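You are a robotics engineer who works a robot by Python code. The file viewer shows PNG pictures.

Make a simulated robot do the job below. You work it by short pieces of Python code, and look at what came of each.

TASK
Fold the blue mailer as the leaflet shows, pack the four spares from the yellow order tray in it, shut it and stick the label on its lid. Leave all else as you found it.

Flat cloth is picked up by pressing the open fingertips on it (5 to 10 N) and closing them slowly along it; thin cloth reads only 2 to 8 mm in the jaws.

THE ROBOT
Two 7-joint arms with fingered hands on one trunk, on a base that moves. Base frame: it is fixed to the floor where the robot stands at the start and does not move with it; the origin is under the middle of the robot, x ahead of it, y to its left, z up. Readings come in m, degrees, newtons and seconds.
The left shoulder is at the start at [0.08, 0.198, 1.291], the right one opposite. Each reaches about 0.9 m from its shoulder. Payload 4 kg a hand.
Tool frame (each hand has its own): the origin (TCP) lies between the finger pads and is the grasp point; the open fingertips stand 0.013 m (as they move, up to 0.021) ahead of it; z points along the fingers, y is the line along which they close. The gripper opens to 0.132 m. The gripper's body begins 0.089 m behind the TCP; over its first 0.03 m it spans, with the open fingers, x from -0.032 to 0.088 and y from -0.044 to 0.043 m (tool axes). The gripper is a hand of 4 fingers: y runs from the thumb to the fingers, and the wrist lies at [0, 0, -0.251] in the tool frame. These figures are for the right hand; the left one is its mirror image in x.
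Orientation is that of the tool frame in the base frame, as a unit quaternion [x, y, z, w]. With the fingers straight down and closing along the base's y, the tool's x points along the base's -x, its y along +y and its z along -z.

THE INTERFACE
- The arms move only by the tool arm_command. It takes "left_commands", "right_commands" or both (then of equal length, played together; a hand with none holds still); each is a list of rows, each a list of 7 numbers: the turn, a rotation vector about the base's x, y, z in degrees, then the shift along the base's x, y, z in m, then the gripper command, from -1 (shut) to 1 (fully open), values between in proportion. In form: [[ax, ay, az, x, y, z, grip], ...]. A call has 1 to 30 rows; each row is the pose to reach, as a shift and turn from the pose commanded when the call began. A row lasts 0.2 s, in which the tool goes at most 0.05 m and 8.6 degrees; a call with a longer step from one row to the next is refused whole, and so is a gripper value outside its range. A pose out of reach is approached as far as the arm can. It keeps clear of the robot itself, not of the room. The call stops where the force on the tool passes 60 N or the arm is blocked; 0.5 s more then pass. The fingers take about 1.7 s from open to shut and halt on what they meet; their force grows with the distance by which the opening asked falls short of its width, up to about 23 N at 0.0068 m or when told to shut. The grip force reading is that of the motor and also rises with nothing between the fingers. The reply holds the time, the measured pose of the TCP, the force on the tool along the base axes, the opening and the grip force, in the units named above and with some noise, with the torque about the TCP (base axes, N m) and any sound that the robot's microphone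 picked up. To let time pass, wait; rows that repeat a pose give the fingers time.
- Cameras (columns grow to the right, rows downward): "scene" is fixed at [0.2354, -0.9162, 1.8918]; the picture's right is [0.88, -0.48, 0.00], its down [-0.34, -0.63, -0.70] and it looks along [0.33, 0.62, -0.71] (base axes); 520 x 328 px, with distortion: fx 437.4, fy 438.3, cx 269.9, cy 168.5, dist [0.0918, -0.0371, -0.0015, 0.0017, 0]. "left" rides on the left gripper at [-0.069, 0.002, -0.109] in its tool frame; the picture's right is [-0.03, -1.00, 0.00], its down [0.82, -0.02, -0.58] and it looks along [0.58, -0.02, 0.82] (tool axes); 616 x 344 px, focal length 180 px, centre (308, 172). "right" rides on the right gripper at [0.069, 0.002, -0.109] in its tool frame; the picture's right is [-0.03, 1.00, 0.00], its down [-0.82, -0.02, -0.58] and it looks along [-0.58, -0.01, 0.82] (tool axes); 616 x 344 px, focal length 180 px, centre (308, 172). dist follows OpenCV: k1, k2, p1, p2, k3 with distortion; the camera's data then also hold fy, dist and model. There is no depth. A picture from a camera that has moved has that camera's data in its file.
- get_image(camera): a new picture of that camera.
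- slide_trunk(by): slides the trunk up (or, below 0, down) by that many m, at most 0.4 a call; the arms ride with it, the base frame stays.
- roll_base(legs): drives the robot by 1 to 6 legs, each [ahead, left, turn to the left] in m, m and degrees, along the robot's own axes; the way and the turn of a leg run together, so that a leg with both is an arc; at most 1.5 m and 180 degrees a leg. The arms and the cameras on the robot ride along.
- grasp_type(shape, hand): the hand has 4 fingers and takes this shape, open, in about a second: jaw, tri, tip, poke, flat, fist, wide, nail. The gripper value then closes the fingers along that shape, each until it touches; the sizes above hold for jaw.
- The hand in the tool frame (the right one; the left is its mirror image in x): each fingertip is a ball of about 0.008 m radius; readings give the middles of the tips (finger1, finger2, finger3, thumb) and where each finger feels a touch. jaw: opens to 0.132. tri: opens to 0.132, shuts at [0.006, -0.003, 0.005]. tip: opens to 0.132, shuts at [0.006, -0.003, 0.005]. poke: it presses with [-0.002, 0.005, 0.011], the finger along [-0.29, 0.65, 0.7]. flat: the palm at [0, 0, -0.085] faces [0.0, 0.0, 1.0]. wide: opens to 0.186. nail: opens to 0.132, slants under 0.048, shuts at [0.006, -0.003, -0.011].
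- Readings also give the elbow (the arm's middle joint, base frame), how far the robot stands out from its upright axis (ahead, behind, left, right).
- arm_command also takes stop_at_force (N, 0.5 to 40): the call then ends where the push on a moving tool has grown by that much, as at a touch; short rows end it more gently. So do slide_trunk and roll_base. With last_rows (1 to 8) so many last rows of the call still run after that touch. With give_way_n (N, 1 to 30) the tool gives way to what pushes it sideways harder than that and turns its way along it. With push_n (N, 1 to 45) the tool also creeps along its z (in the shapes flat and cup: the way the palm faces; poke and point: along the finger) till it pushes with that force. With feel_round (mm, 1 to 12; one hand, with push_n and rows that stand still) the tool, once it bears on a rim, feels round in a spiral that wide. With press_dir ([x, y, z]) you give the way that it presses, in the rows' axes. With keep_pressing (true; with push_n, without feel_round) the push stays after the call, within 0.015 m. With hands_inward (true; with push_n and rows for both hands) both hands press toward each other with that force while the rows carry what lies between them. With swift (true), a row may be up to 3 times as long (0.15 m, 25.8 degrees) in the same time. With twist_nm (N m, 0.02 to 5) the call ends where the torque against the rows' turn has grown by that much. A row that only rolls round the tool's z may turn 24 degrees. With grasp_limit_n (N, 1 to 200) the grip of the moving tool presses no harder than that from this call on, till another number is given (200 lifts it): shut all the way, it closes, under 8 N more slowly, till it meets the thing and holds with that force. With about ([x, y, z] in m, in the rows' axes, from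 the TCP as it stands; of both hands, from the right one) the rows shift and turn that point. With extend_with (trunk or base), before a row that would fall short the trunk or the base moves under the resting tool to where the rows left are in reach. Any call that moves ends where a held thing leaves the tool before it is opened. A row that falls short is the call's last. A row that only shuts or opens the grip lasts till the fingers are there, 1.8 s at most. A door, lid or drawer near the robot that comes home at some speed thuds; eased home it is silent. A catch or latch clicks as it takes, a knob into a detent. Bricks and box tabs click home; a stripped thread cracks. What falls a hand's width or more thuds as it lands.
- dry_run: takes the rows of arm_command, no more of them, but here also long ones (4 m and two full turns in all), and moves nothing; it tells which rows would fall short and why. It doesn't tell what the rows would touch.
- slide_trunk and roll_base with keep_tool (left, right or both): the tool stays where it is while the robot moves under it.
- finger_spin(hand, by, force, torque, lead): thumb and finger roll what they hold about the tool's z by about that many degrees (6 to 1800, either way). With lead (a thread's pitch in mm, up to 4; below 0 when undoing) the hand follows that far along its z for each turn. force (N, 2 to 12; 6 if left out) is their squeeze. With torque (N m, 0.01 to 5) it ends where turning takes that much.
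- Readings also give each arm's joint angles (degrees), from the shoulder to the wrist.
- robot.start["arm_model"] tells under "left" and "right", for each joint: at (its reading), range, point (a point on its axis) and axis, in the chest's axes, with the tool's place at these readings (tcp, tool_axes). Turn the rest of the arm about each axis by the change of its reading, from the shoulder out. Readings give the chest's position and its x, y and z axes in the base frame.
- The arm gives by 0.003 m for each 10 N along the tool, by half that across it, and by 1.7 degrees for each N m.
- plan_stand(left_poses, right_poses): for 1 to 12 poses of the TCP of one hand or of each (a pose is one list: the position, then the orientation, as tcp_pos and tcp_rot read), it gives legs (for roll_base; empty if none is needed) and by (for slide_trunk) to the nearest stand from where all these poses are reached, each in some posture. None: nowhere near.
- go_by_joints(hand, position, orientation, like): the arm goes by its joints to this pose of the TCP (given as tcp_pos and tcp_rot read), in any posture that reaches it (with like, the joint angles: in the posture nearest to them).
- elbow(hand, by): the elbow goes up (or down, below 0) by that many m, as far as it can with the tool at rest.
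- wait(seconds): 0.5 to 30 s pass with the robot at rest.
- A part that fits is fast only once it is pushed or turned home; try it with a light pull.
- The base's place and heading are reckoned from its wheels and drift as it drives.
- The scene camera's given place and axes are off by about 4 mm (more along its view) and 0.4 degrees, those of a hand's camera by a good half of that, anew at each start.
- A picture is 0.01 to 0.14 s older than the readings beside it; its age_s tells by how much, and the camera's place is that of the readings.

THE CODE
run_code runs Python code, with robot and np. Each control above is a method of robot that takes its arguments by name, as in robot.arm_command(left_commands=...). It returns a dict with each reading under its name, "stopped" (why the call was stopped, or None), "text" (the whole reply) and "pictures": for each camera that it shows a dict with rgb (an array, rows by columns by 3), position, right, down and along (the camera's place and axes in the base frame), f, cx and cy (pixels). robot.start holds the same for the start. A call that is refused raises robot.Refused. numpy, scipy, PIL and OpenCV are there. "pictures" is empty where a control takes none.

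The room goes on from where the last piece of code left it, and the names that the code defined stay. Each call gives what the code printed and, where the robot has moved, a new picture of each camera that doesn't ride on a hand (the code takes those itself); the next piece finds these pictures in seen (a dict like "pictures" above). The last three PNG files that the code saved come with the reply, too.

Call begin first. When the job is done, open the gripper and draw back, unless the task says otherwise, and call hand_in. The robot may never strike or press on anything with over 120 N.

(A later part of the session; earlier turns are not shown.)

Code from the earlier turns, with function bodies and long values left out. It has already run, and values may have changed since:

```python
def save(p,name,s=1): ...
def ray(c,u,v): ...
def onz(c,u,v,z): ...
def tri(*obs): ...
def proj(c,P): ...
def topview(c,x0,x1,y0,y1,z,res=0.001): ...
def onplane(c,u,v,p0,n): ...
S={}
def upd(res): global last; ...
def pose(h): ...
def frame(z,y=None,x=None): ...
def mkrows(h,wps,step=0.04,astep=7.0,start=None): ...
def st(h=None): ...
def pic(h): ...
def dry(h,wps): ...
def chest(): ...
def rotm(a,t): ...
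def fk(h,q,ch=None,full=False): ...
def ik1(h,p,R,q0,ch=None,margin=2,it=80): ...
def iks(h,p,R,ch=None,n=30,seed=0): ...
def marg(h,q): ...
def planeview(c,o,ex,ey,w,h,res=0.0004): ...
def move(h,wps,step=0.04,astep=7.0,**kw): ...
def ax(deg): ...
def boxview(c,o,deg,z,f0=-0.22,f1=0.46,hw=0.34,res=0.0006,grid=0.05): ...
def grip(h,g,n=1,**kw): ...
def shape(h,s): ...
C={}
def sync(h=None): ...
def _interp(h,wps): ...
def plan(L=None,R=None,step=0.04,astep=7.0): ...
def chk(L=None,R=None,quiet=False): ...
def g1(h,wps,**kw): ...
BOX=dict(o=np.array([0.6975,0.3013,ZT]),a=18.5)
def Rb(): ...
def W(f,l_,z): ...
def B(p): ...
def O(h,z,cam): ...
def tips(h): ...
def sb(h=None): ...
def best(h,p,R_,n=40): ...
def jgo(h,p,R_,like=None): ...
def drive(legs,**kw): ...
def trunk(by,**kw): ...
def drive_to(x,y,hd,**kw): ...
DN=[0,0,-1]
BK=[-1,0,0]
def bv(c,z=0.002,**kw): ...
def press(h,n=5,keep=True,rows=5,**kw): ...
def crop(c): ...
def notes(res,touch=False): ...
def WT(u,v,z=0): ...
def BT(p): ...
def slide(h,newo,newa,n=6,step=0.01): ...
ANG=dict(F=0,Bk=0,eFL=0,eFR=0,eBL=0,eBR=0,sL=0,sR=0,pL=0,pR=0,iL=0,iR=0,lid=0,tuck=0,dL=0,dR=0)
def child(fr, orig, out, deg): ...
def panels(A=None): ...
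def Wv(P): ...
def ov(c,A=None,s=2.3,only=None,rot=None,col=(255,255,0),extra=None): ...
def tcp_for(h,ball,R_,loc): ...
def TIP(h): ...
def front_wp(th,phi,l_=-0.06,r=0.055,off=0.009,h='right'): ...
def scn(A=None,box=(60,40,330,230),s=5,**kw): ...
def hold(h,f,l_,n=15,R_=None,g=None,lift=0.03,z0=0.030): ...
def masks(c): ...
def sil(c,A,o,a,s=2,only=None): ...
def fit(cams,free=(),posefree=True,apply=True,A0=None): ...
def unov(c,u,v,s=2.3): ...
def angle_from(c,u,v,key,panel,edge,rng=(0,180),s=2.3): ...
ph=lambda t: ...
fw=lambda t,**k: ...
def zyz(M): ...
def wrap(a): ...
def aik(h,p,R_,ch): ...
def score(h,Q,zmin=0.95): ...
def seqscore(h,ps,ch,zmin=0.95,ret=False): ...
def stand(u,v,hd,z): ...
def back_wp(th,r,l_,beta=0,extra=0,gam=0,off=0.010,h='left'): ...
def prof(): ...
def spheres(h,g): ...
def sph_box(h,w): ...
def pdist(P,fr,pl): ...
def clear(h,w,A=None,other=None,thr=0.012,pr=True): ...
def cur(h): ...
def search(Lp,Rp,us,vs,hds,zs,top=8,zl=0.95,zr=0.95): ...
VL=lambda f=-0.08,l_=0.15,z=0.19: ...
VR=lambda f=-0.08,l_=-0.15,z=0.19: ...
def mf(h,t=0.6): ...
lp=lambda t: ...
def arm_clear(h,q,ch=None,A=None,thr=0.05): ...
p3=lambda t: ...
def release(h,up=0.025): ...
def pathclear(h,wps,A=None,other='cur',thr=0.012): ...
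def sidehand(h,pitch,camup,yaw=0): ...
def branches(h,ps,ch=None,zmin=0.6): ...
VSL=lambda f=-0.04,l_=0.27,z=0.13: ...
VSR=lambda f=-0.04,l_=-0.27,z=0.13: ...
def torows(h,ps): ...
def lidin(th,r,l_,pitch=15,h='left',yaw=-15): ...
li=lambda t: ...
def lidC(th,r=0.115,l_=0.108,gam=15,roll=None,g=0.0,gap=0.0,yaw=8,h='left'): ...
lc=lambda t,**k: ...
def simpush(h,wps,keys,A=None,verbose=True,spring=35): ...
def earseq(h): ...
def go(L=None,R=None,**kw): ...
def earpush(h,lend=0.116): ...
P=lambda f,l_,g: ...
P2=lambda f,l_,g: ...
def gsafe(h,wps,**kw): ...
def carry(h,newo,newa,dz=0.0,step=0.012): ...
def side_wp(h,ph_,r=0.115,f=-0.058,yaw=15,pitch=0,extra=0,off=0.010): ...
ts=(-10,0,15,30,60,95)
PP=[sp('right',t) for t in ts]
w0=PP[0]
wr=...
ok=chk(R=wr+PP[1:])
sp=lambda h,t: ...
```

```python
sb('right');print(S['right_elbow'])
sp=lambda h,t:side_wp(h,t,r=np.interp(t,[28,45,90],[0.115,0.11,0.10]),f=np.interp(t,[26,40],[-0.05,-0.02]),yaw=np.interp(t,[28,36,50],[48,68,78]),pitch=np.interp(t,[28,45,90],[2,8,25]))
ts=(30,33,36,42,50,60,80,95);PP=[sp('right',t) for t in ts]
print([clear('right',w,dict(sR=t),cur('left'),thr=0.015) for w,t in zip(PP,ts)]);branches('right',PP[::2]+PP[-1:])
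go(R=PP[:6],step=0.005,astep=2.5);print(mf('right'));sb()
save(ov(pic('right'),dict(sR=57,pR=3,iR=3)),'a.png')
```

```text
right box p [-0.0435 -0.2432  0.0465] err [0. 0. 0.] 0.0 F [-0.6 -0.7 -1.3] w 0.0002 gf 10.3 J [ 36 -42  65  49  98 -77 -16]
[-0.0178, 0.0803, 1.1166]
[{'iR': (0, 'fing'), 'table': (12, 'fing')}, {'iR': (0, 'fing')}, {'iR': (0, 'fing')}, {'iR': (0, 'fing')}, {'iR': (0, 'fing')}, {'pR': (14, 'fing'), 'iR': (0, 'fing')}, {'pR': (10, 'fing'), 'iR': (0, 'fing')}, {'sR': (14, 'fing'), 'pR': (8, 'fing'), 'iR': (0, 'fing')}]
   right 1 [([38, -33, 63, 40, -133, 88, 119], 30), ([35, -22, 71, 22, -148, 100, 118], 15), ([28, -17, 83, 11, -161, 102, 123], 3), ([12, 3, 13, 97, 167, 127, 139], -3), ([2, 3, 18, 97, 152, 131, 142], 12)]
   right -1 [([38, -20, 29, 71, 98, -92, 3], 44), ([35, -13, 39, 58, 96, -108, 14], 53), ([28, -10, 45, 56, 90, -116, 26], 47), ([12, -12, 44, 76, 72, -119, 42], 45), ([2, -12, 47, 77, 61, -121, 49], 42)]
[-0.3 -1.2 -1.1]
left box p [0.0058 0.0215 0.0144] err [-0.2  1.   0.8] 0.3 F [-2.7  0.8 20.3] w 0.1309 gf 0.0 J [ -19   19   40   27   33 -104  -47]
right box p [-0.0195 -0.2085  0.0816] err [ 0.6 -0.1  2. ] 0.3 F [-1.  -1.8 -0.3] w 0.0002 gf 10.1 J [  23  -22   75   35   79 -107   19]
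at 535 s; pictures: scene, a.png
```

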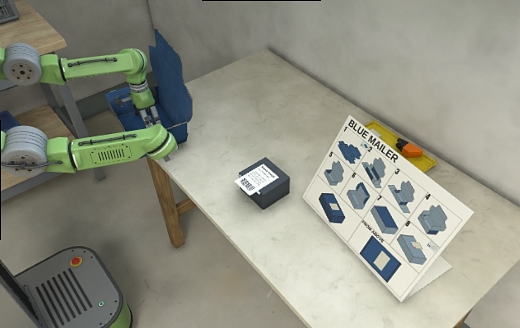

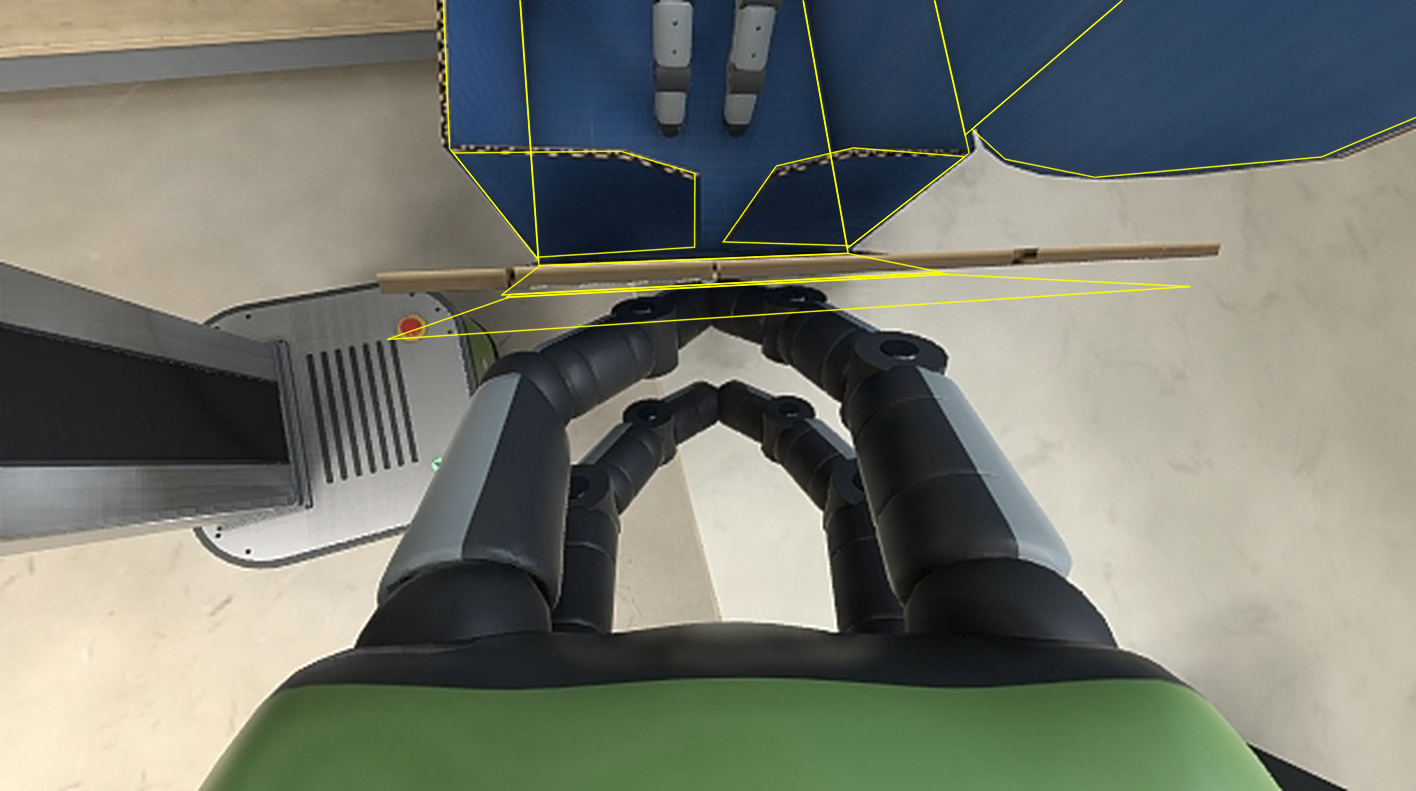

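```python
ims=[]
for tt in ((70,80,88),(94,),(100,)):
    go(R=[sp('right',t) for t in tt],step=0.005,astep=2.5);print(tt,mf('right'));ims.append(ov(pic('right'),dict(sR=min(tt[-1]-2,90),pR=3,iR=3),s=1.5))
sb();save(np.vstack(ims),'a.png');save(scn(dict(sR=90,pR=20,iR=10),box=(60,20,260,200),s=7),'b.png')
```

```text
(70, 80, 88) [-0.5 -1.1 -0. ]
(94,) [-0.2 -4.7  0.3]
(100,) [-0.2 -8.9  2. ]
left box p [0.0065 0.0201 0.0142] err [ 0.4 -0.3  0.6] 0.2 F [-0.8  1.8 18.9] w 0.1314 gf 0.1 J [ -19   19   40   27   33 -104  -47]
right box p [-0.018  -0.1437  0.1039] err [ 1.4 -2.6  2.4] 0.4 F [-0.1 -7.8  2.1] w 0.0002 gf 9.5 J [  -2  -27   85   43   46 -105   40]
at 542 s; pictures: scene, a.png, b.png
```

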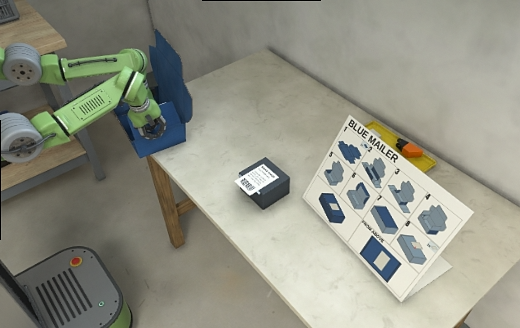

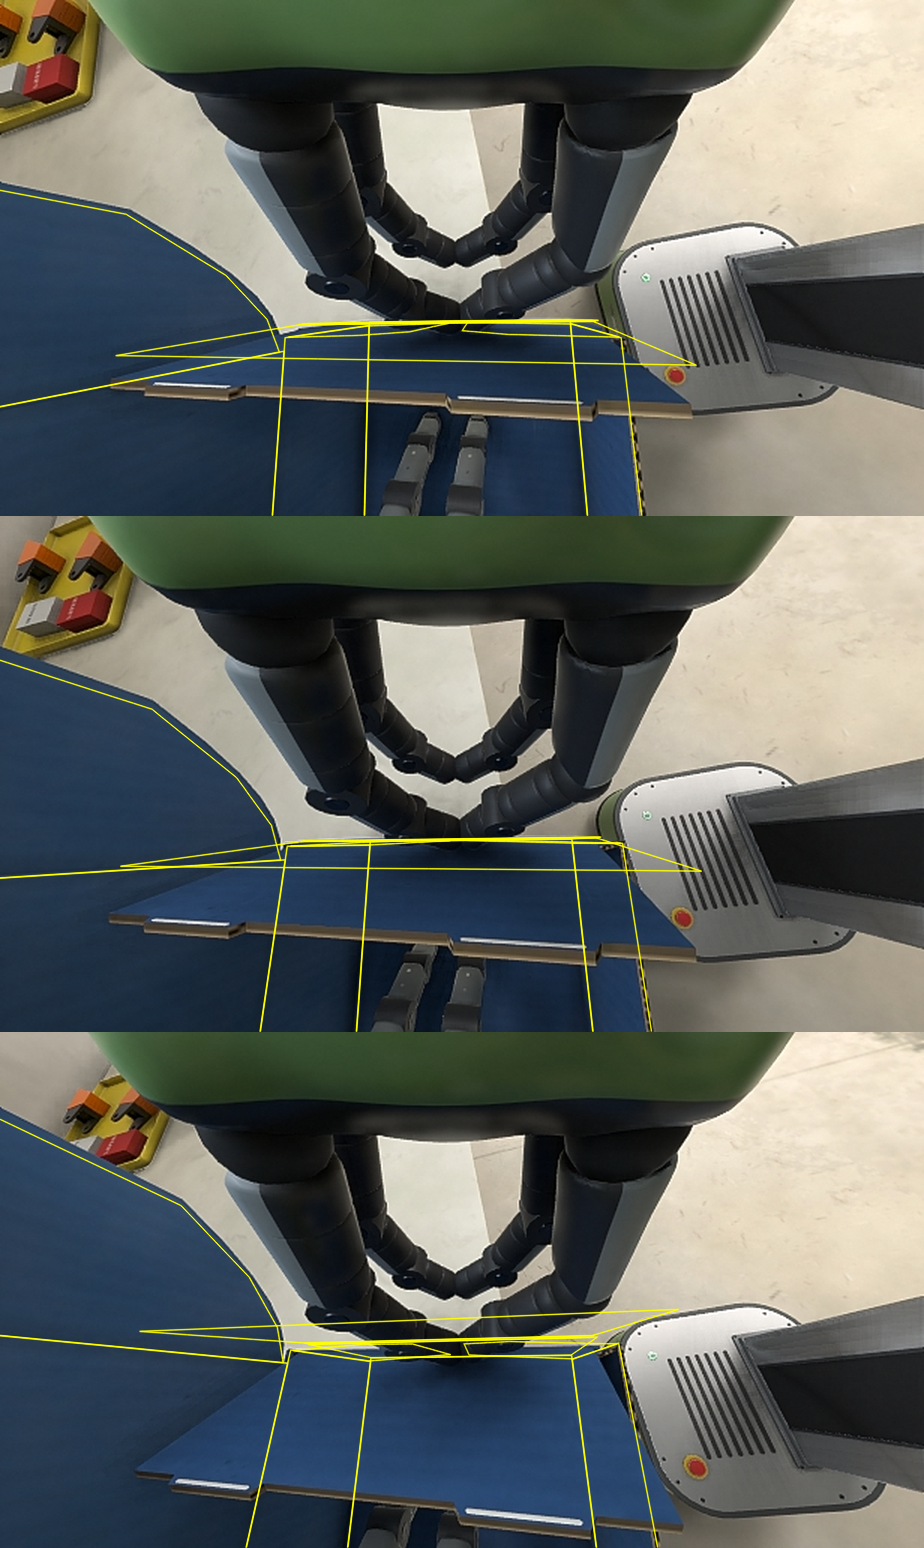

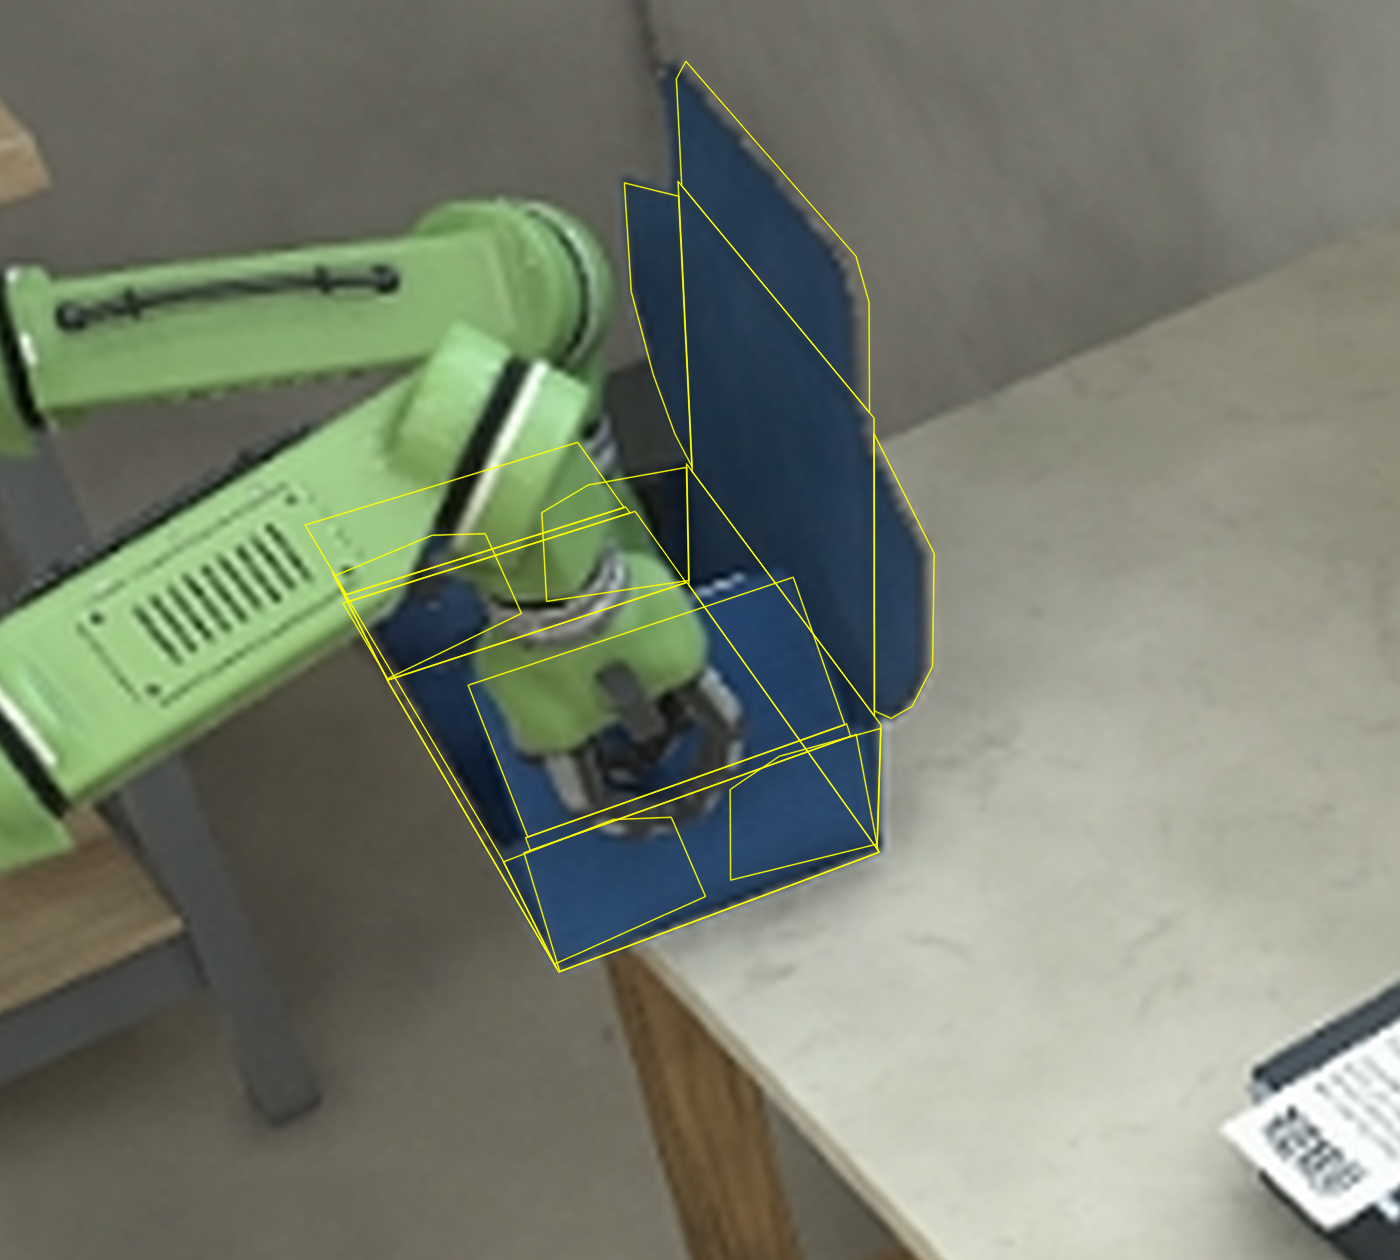

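```python
go(R=[sp('right',t) for t in (90,75,60,48)],step=0.01,astep=4)
w=sp('right',48);go(R=[(w[0]+Rb().apply([0,-0.05,0.05]),w[1]),(W(-0.02,-0.26,0.17),sidehand('right',45,1,10),1.0)],step=0.025)
ANG.update(sR=55,pR=6,iR=4)
cr=pic('right');fit([cr],['sR','pR','Bk','F']);save(ov(cr),'a.png')
spl=lambda t:side_wp('left',t,r=np.interp(t,[28,45,90],[0.115,0.11,0.10]),f=np.interp(t,[0,40],[-0.04,-0.015]),yaw=np.interp(t,[0,20,50],[42,55,78]),pitch=np.interp(t,[0,25,45,90],[-15,-5,6,25]),extra=np.interp(t,[-10,0,90],[10,0,0]))
ts=(-12,0,10,20,35,50,70,98);PP=[spl(t) for t in ts]
HR=(W(0.005,-0.02,0.014),O('right',DN,BK),1.0)
branches('left',PP);print([clear('left',w,dict(sL=min(max(t,0),90)),HR) for w,t in zip(PP,ts)])
```

```text
fit 2318 -> 952 shift [-0.0015  0.    ] da -0.2 {'sR': np.float64(67.0), 'pR': np.float64(-0.8), 'Bk': np.float64(79.8), 'F': np.float64(85.2)} table uv [ 0.063 -0.159] a 2.7
   left 1 [None, ([39, 26, 4, 21, -130, 96, 114], 19), ([38, 24, 10, 26, -138, 100, 113], 24), ([36, 21, 20, 25, -146, 104, 111], 18), ([31, 24, 35, 9, -157, 107, 106], 6), ([26, 29, 43, -2, -169, 109, 106], -4), ([19, 24, 8, 69, 171, 132, 114], -7), ([5, 16, 15, 83, 150, 135, 120], 13)]
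   left -1 [None, ([39, 26, 4, 21, 108, -96, -8], 19), ([38, 24, 10, 26, 104, -100, -5], 24), ([36, 22, 14, 32, 99, -105, -2], 29), ([31, 25, 19, 32, 94, -113, 4], 29), ([26, 28, 20, 36, 90, -124, 14], 33), ([19, 12, 38, 45, 82, -125, 22], 39), ([5, 0, 51, 55, 62, -122, 29], 41)]
[{}, {'iL': (-9, 'fing')}, {'iL': (-7, 'fing')}, {'iL': (-6, 'fing')}, {'iL': (-1, 'fing')}, {'iL': (0, 'fing')}, {'iL': (0, 'fing')}, {'pL': (6, 'fing'), 'iL': (-10, 'fing')}]
at 547 s; pictures: scene, a.png
```

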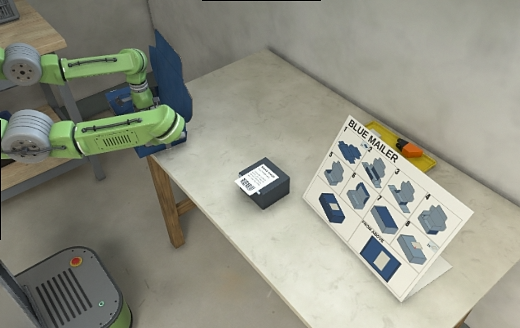

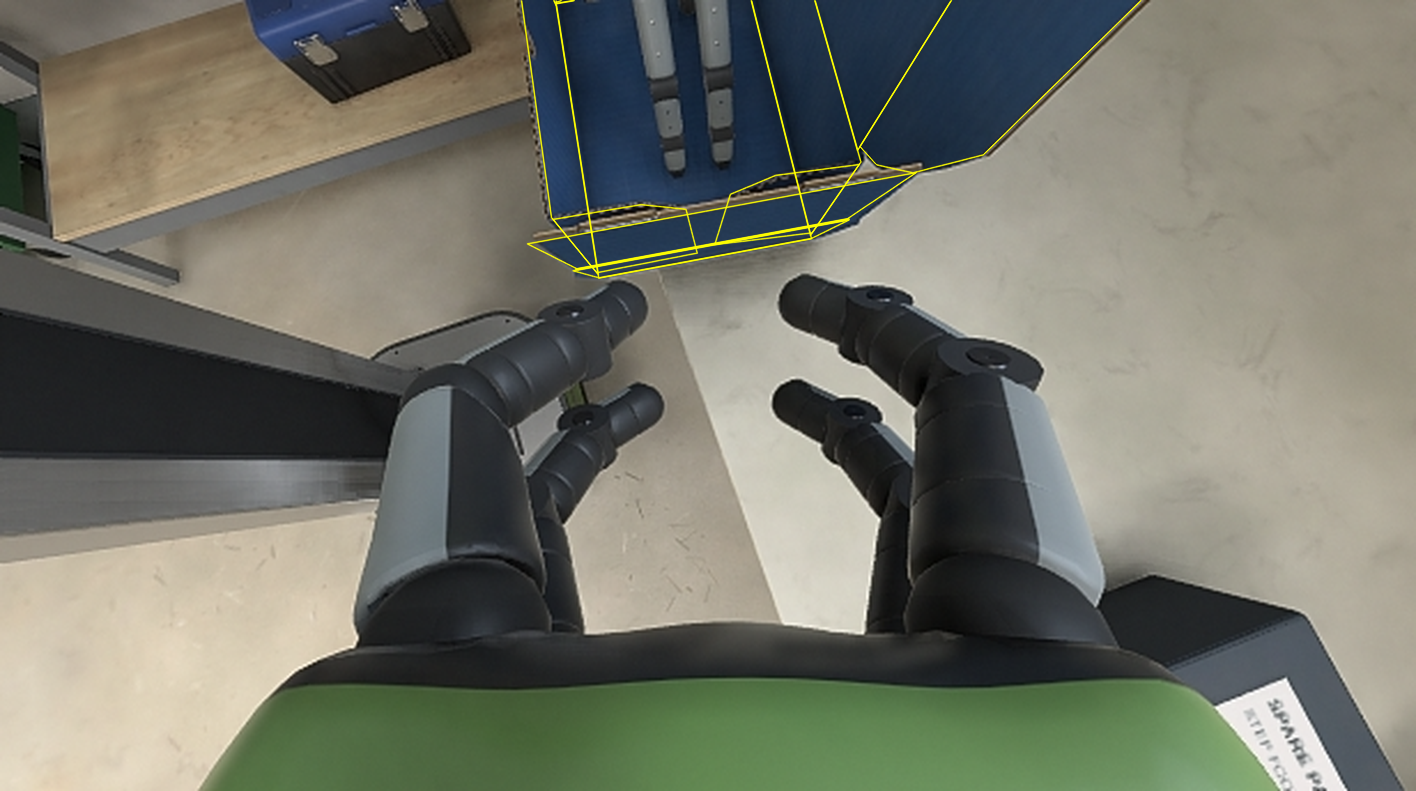

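```python
ANG.update(sR=63,pR=6,iR=4)
spl=lambda t:side_wp('left',t,r=np.interp(t,[28,45,90],[0.115,0.11,0.10]),f=np.interp(t,[0,40],[-0.048,-0.015]),yaw=np.interp(t,[-12,0,20,50],[30,34,52,78]),pitch=np.interp(t,[0,25,45,90],[-15,-5,6,25]),extra=np.interp(t,[-10,0,90],[10,0,0]))
ts=(-12,0,10,20,35,50,70,88,95);PP=[spl(t) for t in ts];w0=PP[0]
release('left',0.03)
wl=[(W(0.0,0.03,0.13),),(W(-0.03,0.15,0.15),O('left',[0.15,-0.3,-1],[-1,-1,0]),0.0),(W(-0.06,0.3,0.13),O('left',[0.6,-0.6,-0.7],[0,0,1]),-1.0)]
print(pathclear('left',wl,thr=0.015));go(L=wl,step=0.025);sb('left')
wr=[(W(-0.02,-0.2,0.22),O('right',[0.1,0.4,-1],[-0.5,1,0]),1.0),(W(-0.02,-0.06,0.2),O('right',[0.2,0.1,-1],BK),0.5),(W(0.0,-0.02,0.11),O('right',DN,BK),0.9),(W(0.005,-0.02,0.03),None,1.0)]
print(pathclear('right',wr,thr=0.015))
go(R=wr,step=0.025);grip('right',1);go(R=[(W(0.005,-0.02,0.006),)],step=0.003,stop_at_force=3,check=False);press('right',20,rows=6)
wl=[(W(-0.11,0.31,0.04),w0[1]),(w0[0]+Rb().apply([-0.065,0.04,0]),w0[1]),w0]
print(pathclear('left',wl));branches('left',wl[1:]);chk(L=wl+PP[1:])
```

```text
{}
left box p [-0.0606  0.3001  0.1276] err [-0.6  0.1 -2.4] 0.3 F [-0.7  0.  -0.4] w 0.0 gf 14.5 J [  38  -10   84   11   84 -106   28]
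{'floor': ((14, 'fing'), 1.0)}
  >> stopped in row 7 (right hand): the force on the tool changed by as much as was asked; the commanded pose now lies on the row's line, as far along as the tool got
{}
   left 1 [([51, 9, 11, 34, -131, 98, 117], 25), ([38, 10, 13, 28, -118, 84, 122], 26)]
   left -1 [([51, 9, 11, 34, 109, -98, -4], 25), ([38, 10, 13, 28, 111, -84, -10], 26)]
DRY 12 ['every row is in reach']
at 566 s; pictures: scene
```

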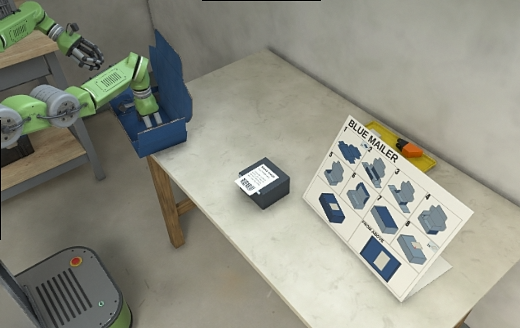

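```python
go(L=wl,step=0.018);go(L=[spl(t) for t in (0,10,20,28,35,42,50,60)],step=0.007,astep=3);print(mf('left'));sb()
cl=pic('left');fit([cl],['Bk','F'],A0=dict(sL=58,pL=4,iL=4),apply=False);save(ov(cl,dict(sL=58,pL=4,iL=4)),'a.png')
```

```text
[-0.5  1.9  0.1]
left box p [-0.0153  0.2098  0.0769] err [-0.1  1.1 -3. ] 0.3 F [-1.3  1.3  0.4] w 0.0 gf 6.6 J [  22   15   52   16   80 -114    8]
right box p [ 0.0061 -0.018   0.0154] err [0.5 0.9 1. ] 0.2 F [-2.2 -2.  20. ] w 0.1312 gf 0.0 J [ -21   20   38   30   33 -106  -27]
fit 2674 -> 685 shift [-0.0015  0.003 ] da -0.5 {'Bk': np.float64(79.8), 'F': np.float64(85.2)} table uv [ 0.062 -0.156] a 2.2
at 577 s; pictures: scene, a.png
```

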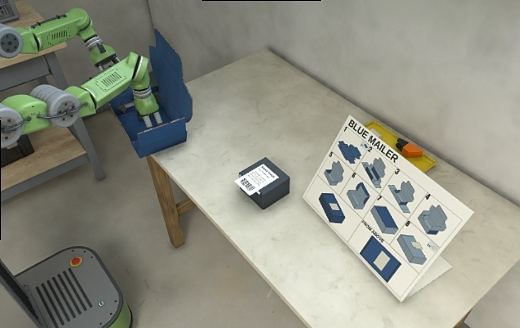

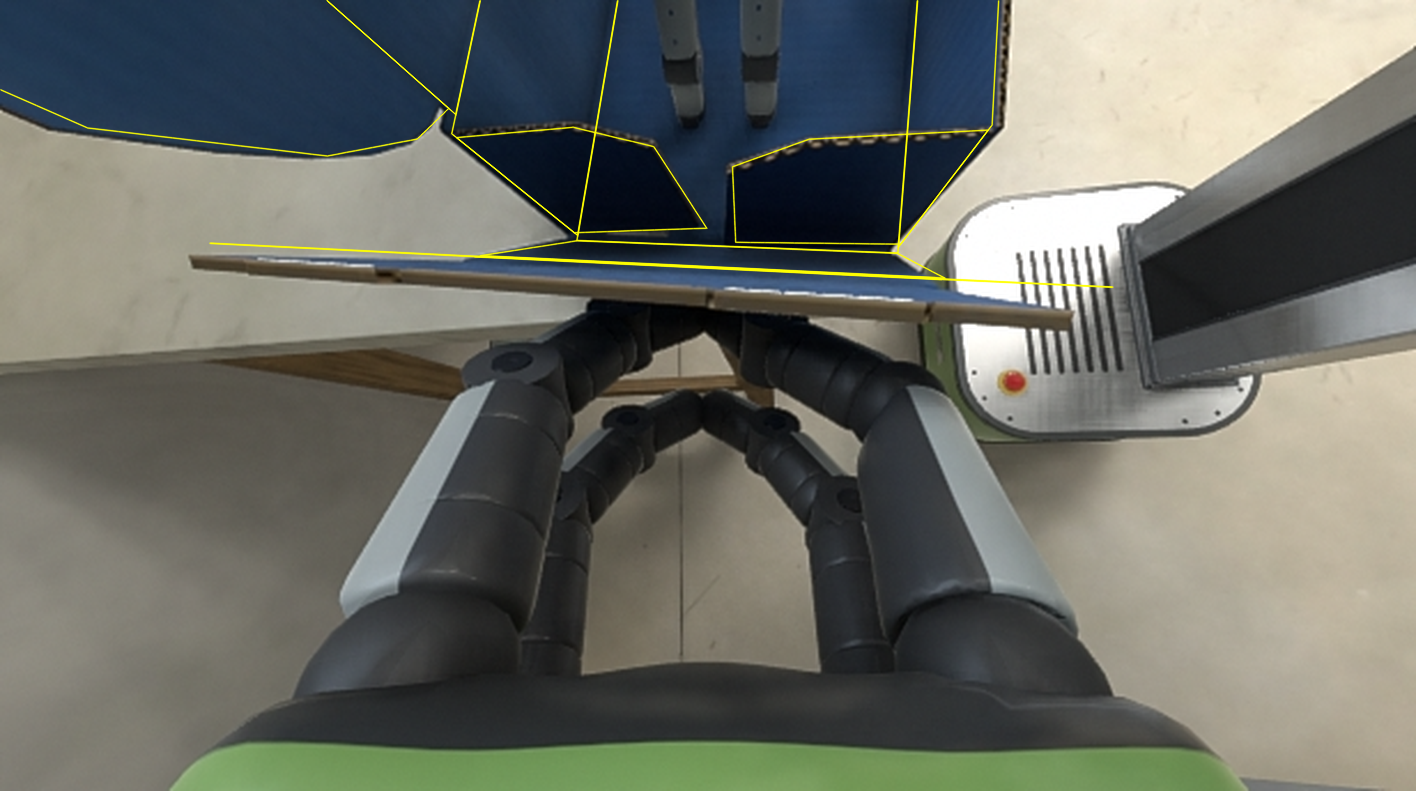

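```python
go(L=[spl(t) for t in (70,80,88,95)],step=0.005,astep=2.5);print(mf('left'));c1=pic('left')
go(L=[spl(t) for t in (88,75,60,48)],step=0.01,astep=4)
w=spl(48);go(L=[(w[0]+Rb().apply([0,0.04,0.05]),w[1]),(W(-0.04,0.26,0.17),sidehand('left',45,1,15),1.0)],step=0.025)
ANG.update(sL=62,pL=4,iL=3)
cl=pic('left');fit([cl],['sL','Bk','F']);save(np.vstack([ov(c1,dict(sL=90,pL=10,iL=8),s=1.8),ov(cl,s=1.8)]),'a.png');sb()
```

```text
[0.7 5.  0.1]
fit 1054 -> 271 shift [0.004 0.002] da 0.0 {'sL': np.float64(89.0), 'Bk': np.float64(80.5), 'F': np.float64(82.2)} table uv [ 0.067 -0.157] a 2.7
left box p [-0.0425  0.2592  0.1711] err [1.5 1.2 1.1] 0.5 F [-0.6  0.  -0.3] w 0.0397 gf 0.1 J [  29   17   69    1   89 -130   29]
right box p [ 0.0024 -0.0203  0.0155] err [0.8 0.6 1.1] 0.4 F [-2.5 -2.2 20.7] w 0.1319 gf 0.0 J [ -21   19   38   30   33 -106  -27]
at 585 s; pictures: scene, a.png
```

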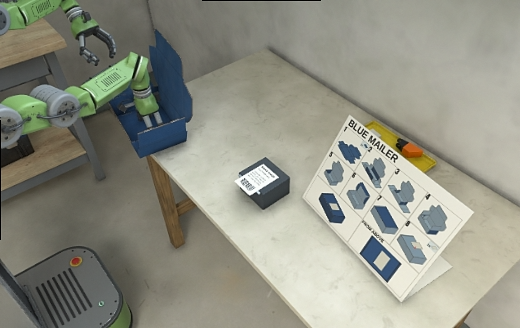

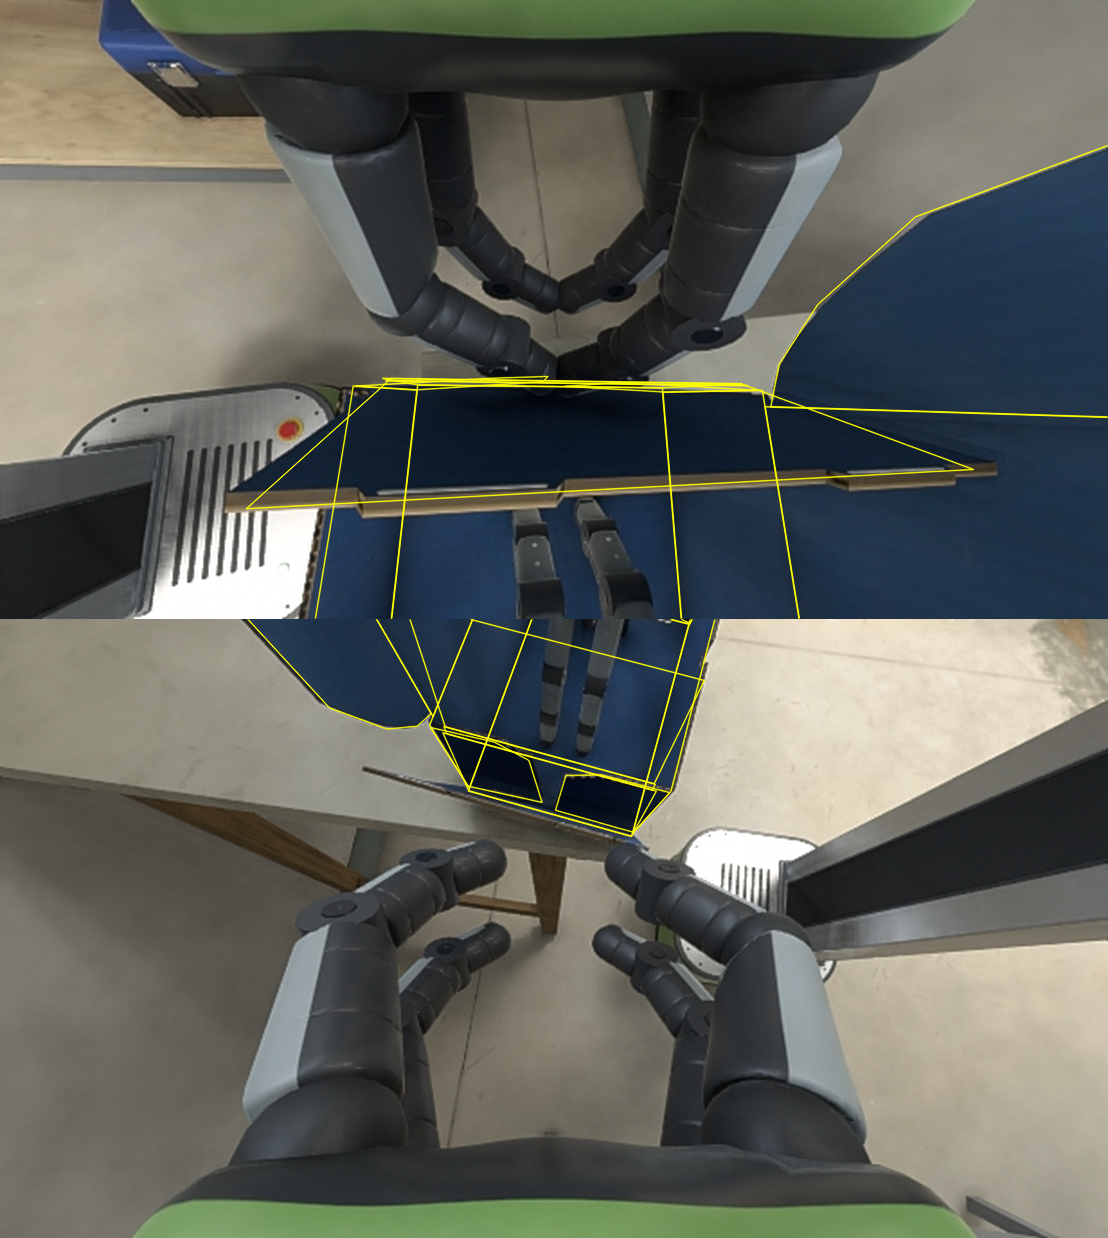

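```python
ANG.update(sL=58,F=84);BOX['o']=W(-0.002,-0.001,0)
RP=O('left',[0.2,-0.1,-1],[0,1,0])
wl=[(W(-0.11,0.2,0.18),O('left',[0.25,-0.3,-1],[-1,-0.5,0]),0.0),(W(-0.11,0.13,0.16),O('left',[0.2,-0.15,-1],[-1,1,0]),-0.4),(W(-0.095,0.075,0.11),RP,-0.4),(W(-0.085,0.07,0.052),RP,-0.4)]
print(pathclear('left',wl,thr=0.02));branches('left',wl[2:])
if chk(L=wl):
    go(L=wl[:3],step=0.02);grip('left',-0.4);go(L=wl[3:],step=0.012);grip('left',-1,grasp_limit_n=15);sb();notes(last,True);save(ov(pic('left'),dict(F=89)),'a.png')
```

```text
{'iL': ((16, 'fing'), 0.5), 'other': ((16, 'fing', 'fing'), 1.0), 'F': ((11, 'fing'), 1.0)}
   left 1 [([-11, -14, 45, 87, 135, 135, -47], 28), ([-11, -3, 21, 94, 141, 125, -40], 22)]
   left -1 [([-11, -21, 58, 77, 51, -128, -131], 35), ([-11, -8, 32, 86, 47, -122, -134], 37)]
DRY 13 ['every row is in reach']
left box p [-0.0848  0.0717  0.0514] err [ 0.2  1.7 -0.6] 0.4 F [-1.  -0.8  0.5] w 0.0 gf 14.4 J [ -11  -15   46   76   45 -118 -137]
right box p [ 0.0062 -0.0177  0.0152] err [2.6 2.2 0.8] 0.2 F [-1.7 -1.4 20.3] w 0.1319 gf 0.0 J [ -21   20   38   30   33 -106  -27]
  >> left_touch: [[-0.0184, 0.0071, 0.0047], [0.0183, 0.007, 0.0047], [0.0183, 0.0029, 0.0031], [-0.018, 0.0041, 0.0042]]
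  >> right_touch: [[0.019, 0.0754, 0.0116], [-0.0178, 0.0742, 0.0123], [-0.0172, -0.075, 0.0118], [0.0188, -0.0759, 0.0107]]
at 597 s; pictures: scene, a.png
```

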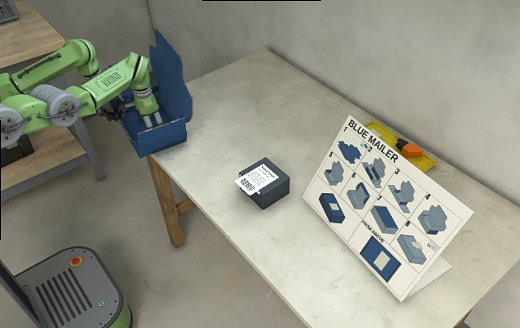

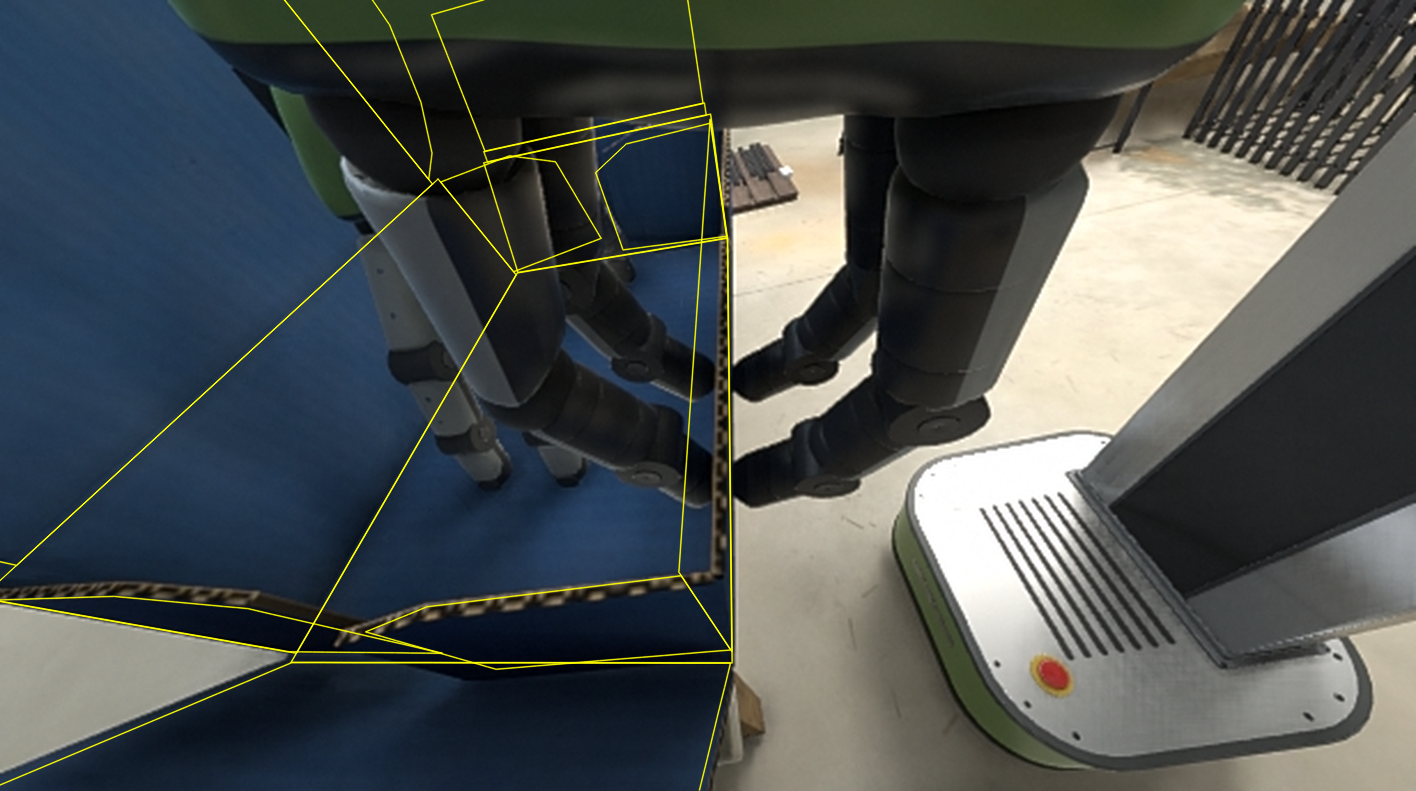

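```python
go(L=[(W(-0.079,0.07,0.052),)],step=0.003);print(mf('left'));notes(last,True);c1=pic('left')
release('right',0.03)
wr=[(W(0.0,-0.03,0.13),),(W(0.0,-0.05,0.2),O('right',[0.2,0.1,-1],BK),0.5),(W(-0.04,-0.22,0.23),O('right',[0.3,0.2,-1],[-1,0.5,0]),1.0),(W(-0.12,-0.40,0.2),O('right',[0.5,0.3,-1],[-1,0.5,0]),1.0)]
print(pathclear('right',wr,thr=0.02));go(R=wr,step=0.025);sb()
ANG['F']=89
carry('left',WT(0.17,-0.28),11.1,dz=0.0015);sb()
save(ov(c1),'a.png');save(scn(box=(60,0,330,190)),'b.png')
```

```text
[-3.8 -1.3 -0. ]
  >> left_touch: [[-0.0183, 0.0068, 0.0048], [0.0171, 0.0072, 0.0046], [0.0182, 0.0024, 0.0024], [-0.0182, 0.0039, 0.004]]
  >> right_touch: [[0.0205, 0.0767, 0.0119], [-0.0183, 0.0738, 0.0111], [-0.0171, -0.0741, 0.0115], [0.0202, -0.0763, 0.0108]]
{'other': ((14, 'fing', 'fing'), 0.06)}
  >> stopped in row 16 (right hand): the arm was blocked (arm near the robot's body); the commanded pose is now the measured one
Traceback (most recent call last):
  File "code96", line 5, in <module>
    print(pathclear('right',wr,thr=0.02));go(R=wr,step=0.025);sb()
                                          ~~^^^^^^^^^^^^^^^^^
  File "code72", line 5, in go
    if (res['stopped'] and not ('stop_at_force' in kw and 'changed by as much' in res['stopped'])) or 'out of reach' in res['text']: raise RuntimeError('unexpected stop')
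                                                                                                                                     ^^^^^^^^^^^^^^^^^^^^^^^^^^^^^^^^^^^^^
RuntimeError: unexpected stop
at 604 s; pictures: scene
```

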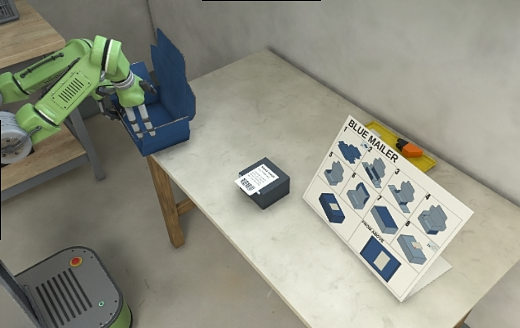

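```python
sb();print(S['chest position'],S['trunk travel left (down, up)'])
ANG['F']=89
p=B(pose('right')[0])
wr=[(W(0.0,-0.28,0.22),O('right',[0.35,0.2,-1],[-1,0.5,0]),1.0),(W(0.0,-0.45,0.22),O('right',[0.5,0.2,-1],[-1,0.5,0]),1.0)]
print(pathclear('right',wr,thr=0.03));branches('right',wr);go(R=wr,step=0.015);sb()
save(ov(c1),'a.png')
```

```text
left box p [-0.0763  0.0713  0.0532] err [2.7 1.3 1.2] 0.4 F [-0.  -0.3 -0.1] w 0.0 gf 15.2 J [ -11  -14   46   75   45 -117 -137]
right box p [-0.0391 -0.21    0.2283] err [0. 0. 0.] 0.0 F [-0.2 -0.5  0.3] w 0.1313 gf 0.1 J [   5  -37   95   63   58 -131   -9]
[-0.1156, 0.252, 1.382] [-0.792, 0.048]
{}
   right 1 [([16, -16, 67, 76, 139, 141, 63], 22), ([41, 4, 38, 90, 145, 147, 41], 16)]
   right -1 [([16, -16, 67, 76, 69, -141, -7], 22), ([41, -10, 66, 68, 73, -133, -33], 29)]
left box p [-0.0771  0.0707  0.0526] err [1.9 0.7 0.6] 0.4 F [-1.3  0.3 -0.6] w 0.0 gf 15.4 J [ -11  -14   46   75   45 -117 -137]
right box p [-0.0007 -0.4517  0.2213] err [-0.7 -1.7  1.3] 0.2 F [ 0.2 -1.1 -0.2] w 0.1313 gf 0.1 J [  41  -18   82   54   66 -124  -42]
at 608 s; pictures: scene, a.png
```

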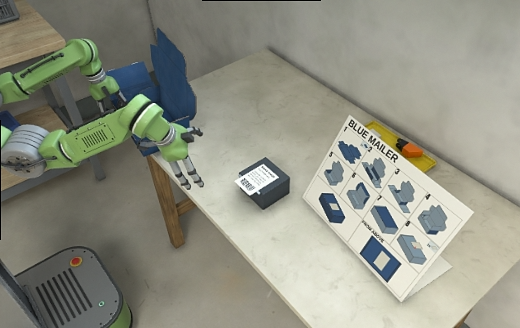

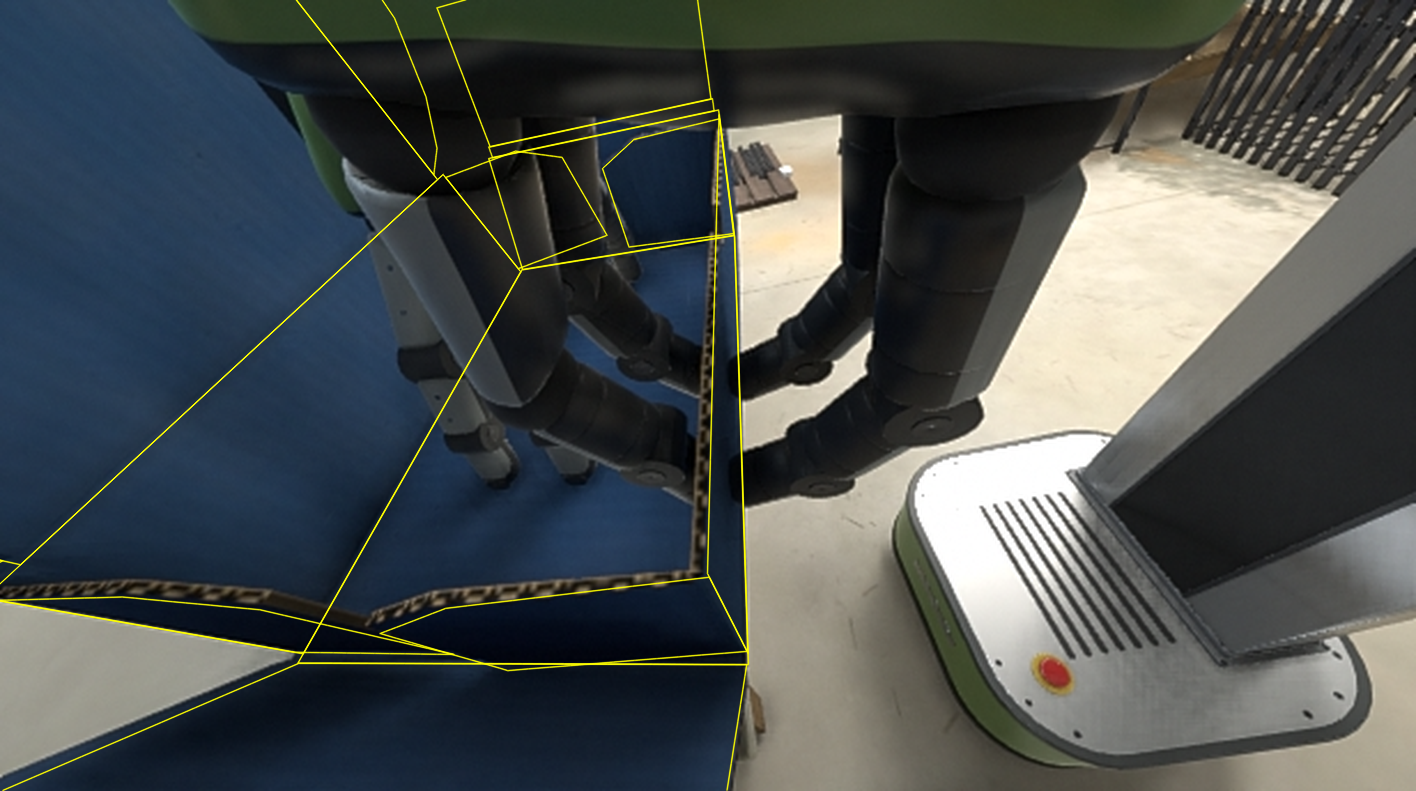

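```python
BOX['o']=W(0.003,0,0)
carry('left',WT(0.17,-0.28),11.1,dz=0.001);sb('left')
go(L=[(C['left'][0]-[0,0,0.001],)],check=False);grip('left',-0.4);grip('left',-0.4)
p=B(C['left'][0]);go(L=[(W(p[0]-0.01,p[1],0.12),),(W(-0.12,0.13,0.17),O('left',[0.25,-0.15,-1],[-1,1,0]),0.0),(W(-0.12,0.2,0.19),O('left',[0.35,-0.25,-1],BK),1.0)],R=[(C['right'][0],),(W(-0.12,-0.3,0.2),),(W(-0.12,-0.22,0.19),O('right',[0.35,0.25,-1],BK),1.0)],step=0.02)
p=WT(-0.36,-0.28);drive_to(p[0],p[1],11.1,keep_tool='both');sb();print(S['chest position'])
cl=pic('left');cr=pic('right');fit([cl,cr],[]);fit([cl,cr],['sL','sR','Bk','F']);save(np.vstack([ov(cl,s=2),ov(cr,s=2)]),'b.png')
```

```text
left box p [-0.0816  0.0711  0.054 ] err [0.4 1.1 1. ] 0.5 F [-0.2 -0.6 -0.1] w 0.0 gf 15.4 J [ -25   16   33   49   34 -104 -123]
  >> cut short: leg 1
base [-0.0213, 0.2009, 11.0]
left box p [-0.1183  0.2021  0.1916] err [0. 0. 0.] 0.0 F [-0.5 -0.4  0.3] w 0.1312 gf 0.0 J [   4  -43   82   81   60 -126  -42]
right box p [-0.1222 -0.2188  0.1912] err [0. 0. 0.] 0.0 F [-0.5  0.1  0.3] w 0.1313 gf 0.1 J [  22  -41   86   72   67 -130  -55]
[-0.0173, 0.2013, 1.3823]
fit 8200 -> 4894 shift [0.005  0.0055] da 1.4 {} table uv [ 0.175 -0.274] a 12.5
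fit 4901 -> 4372 shift [ 0.     -0.0005] da 0.0 {'sL': np.float64(55.0), 'sR': np.float64(62.2), 'Bk': np.float64(80.5), 'F': np.float64(89.0)} table uv [ 0.175 -0.275] a 12.5
at 622 s; pictures: scene, b.png
```

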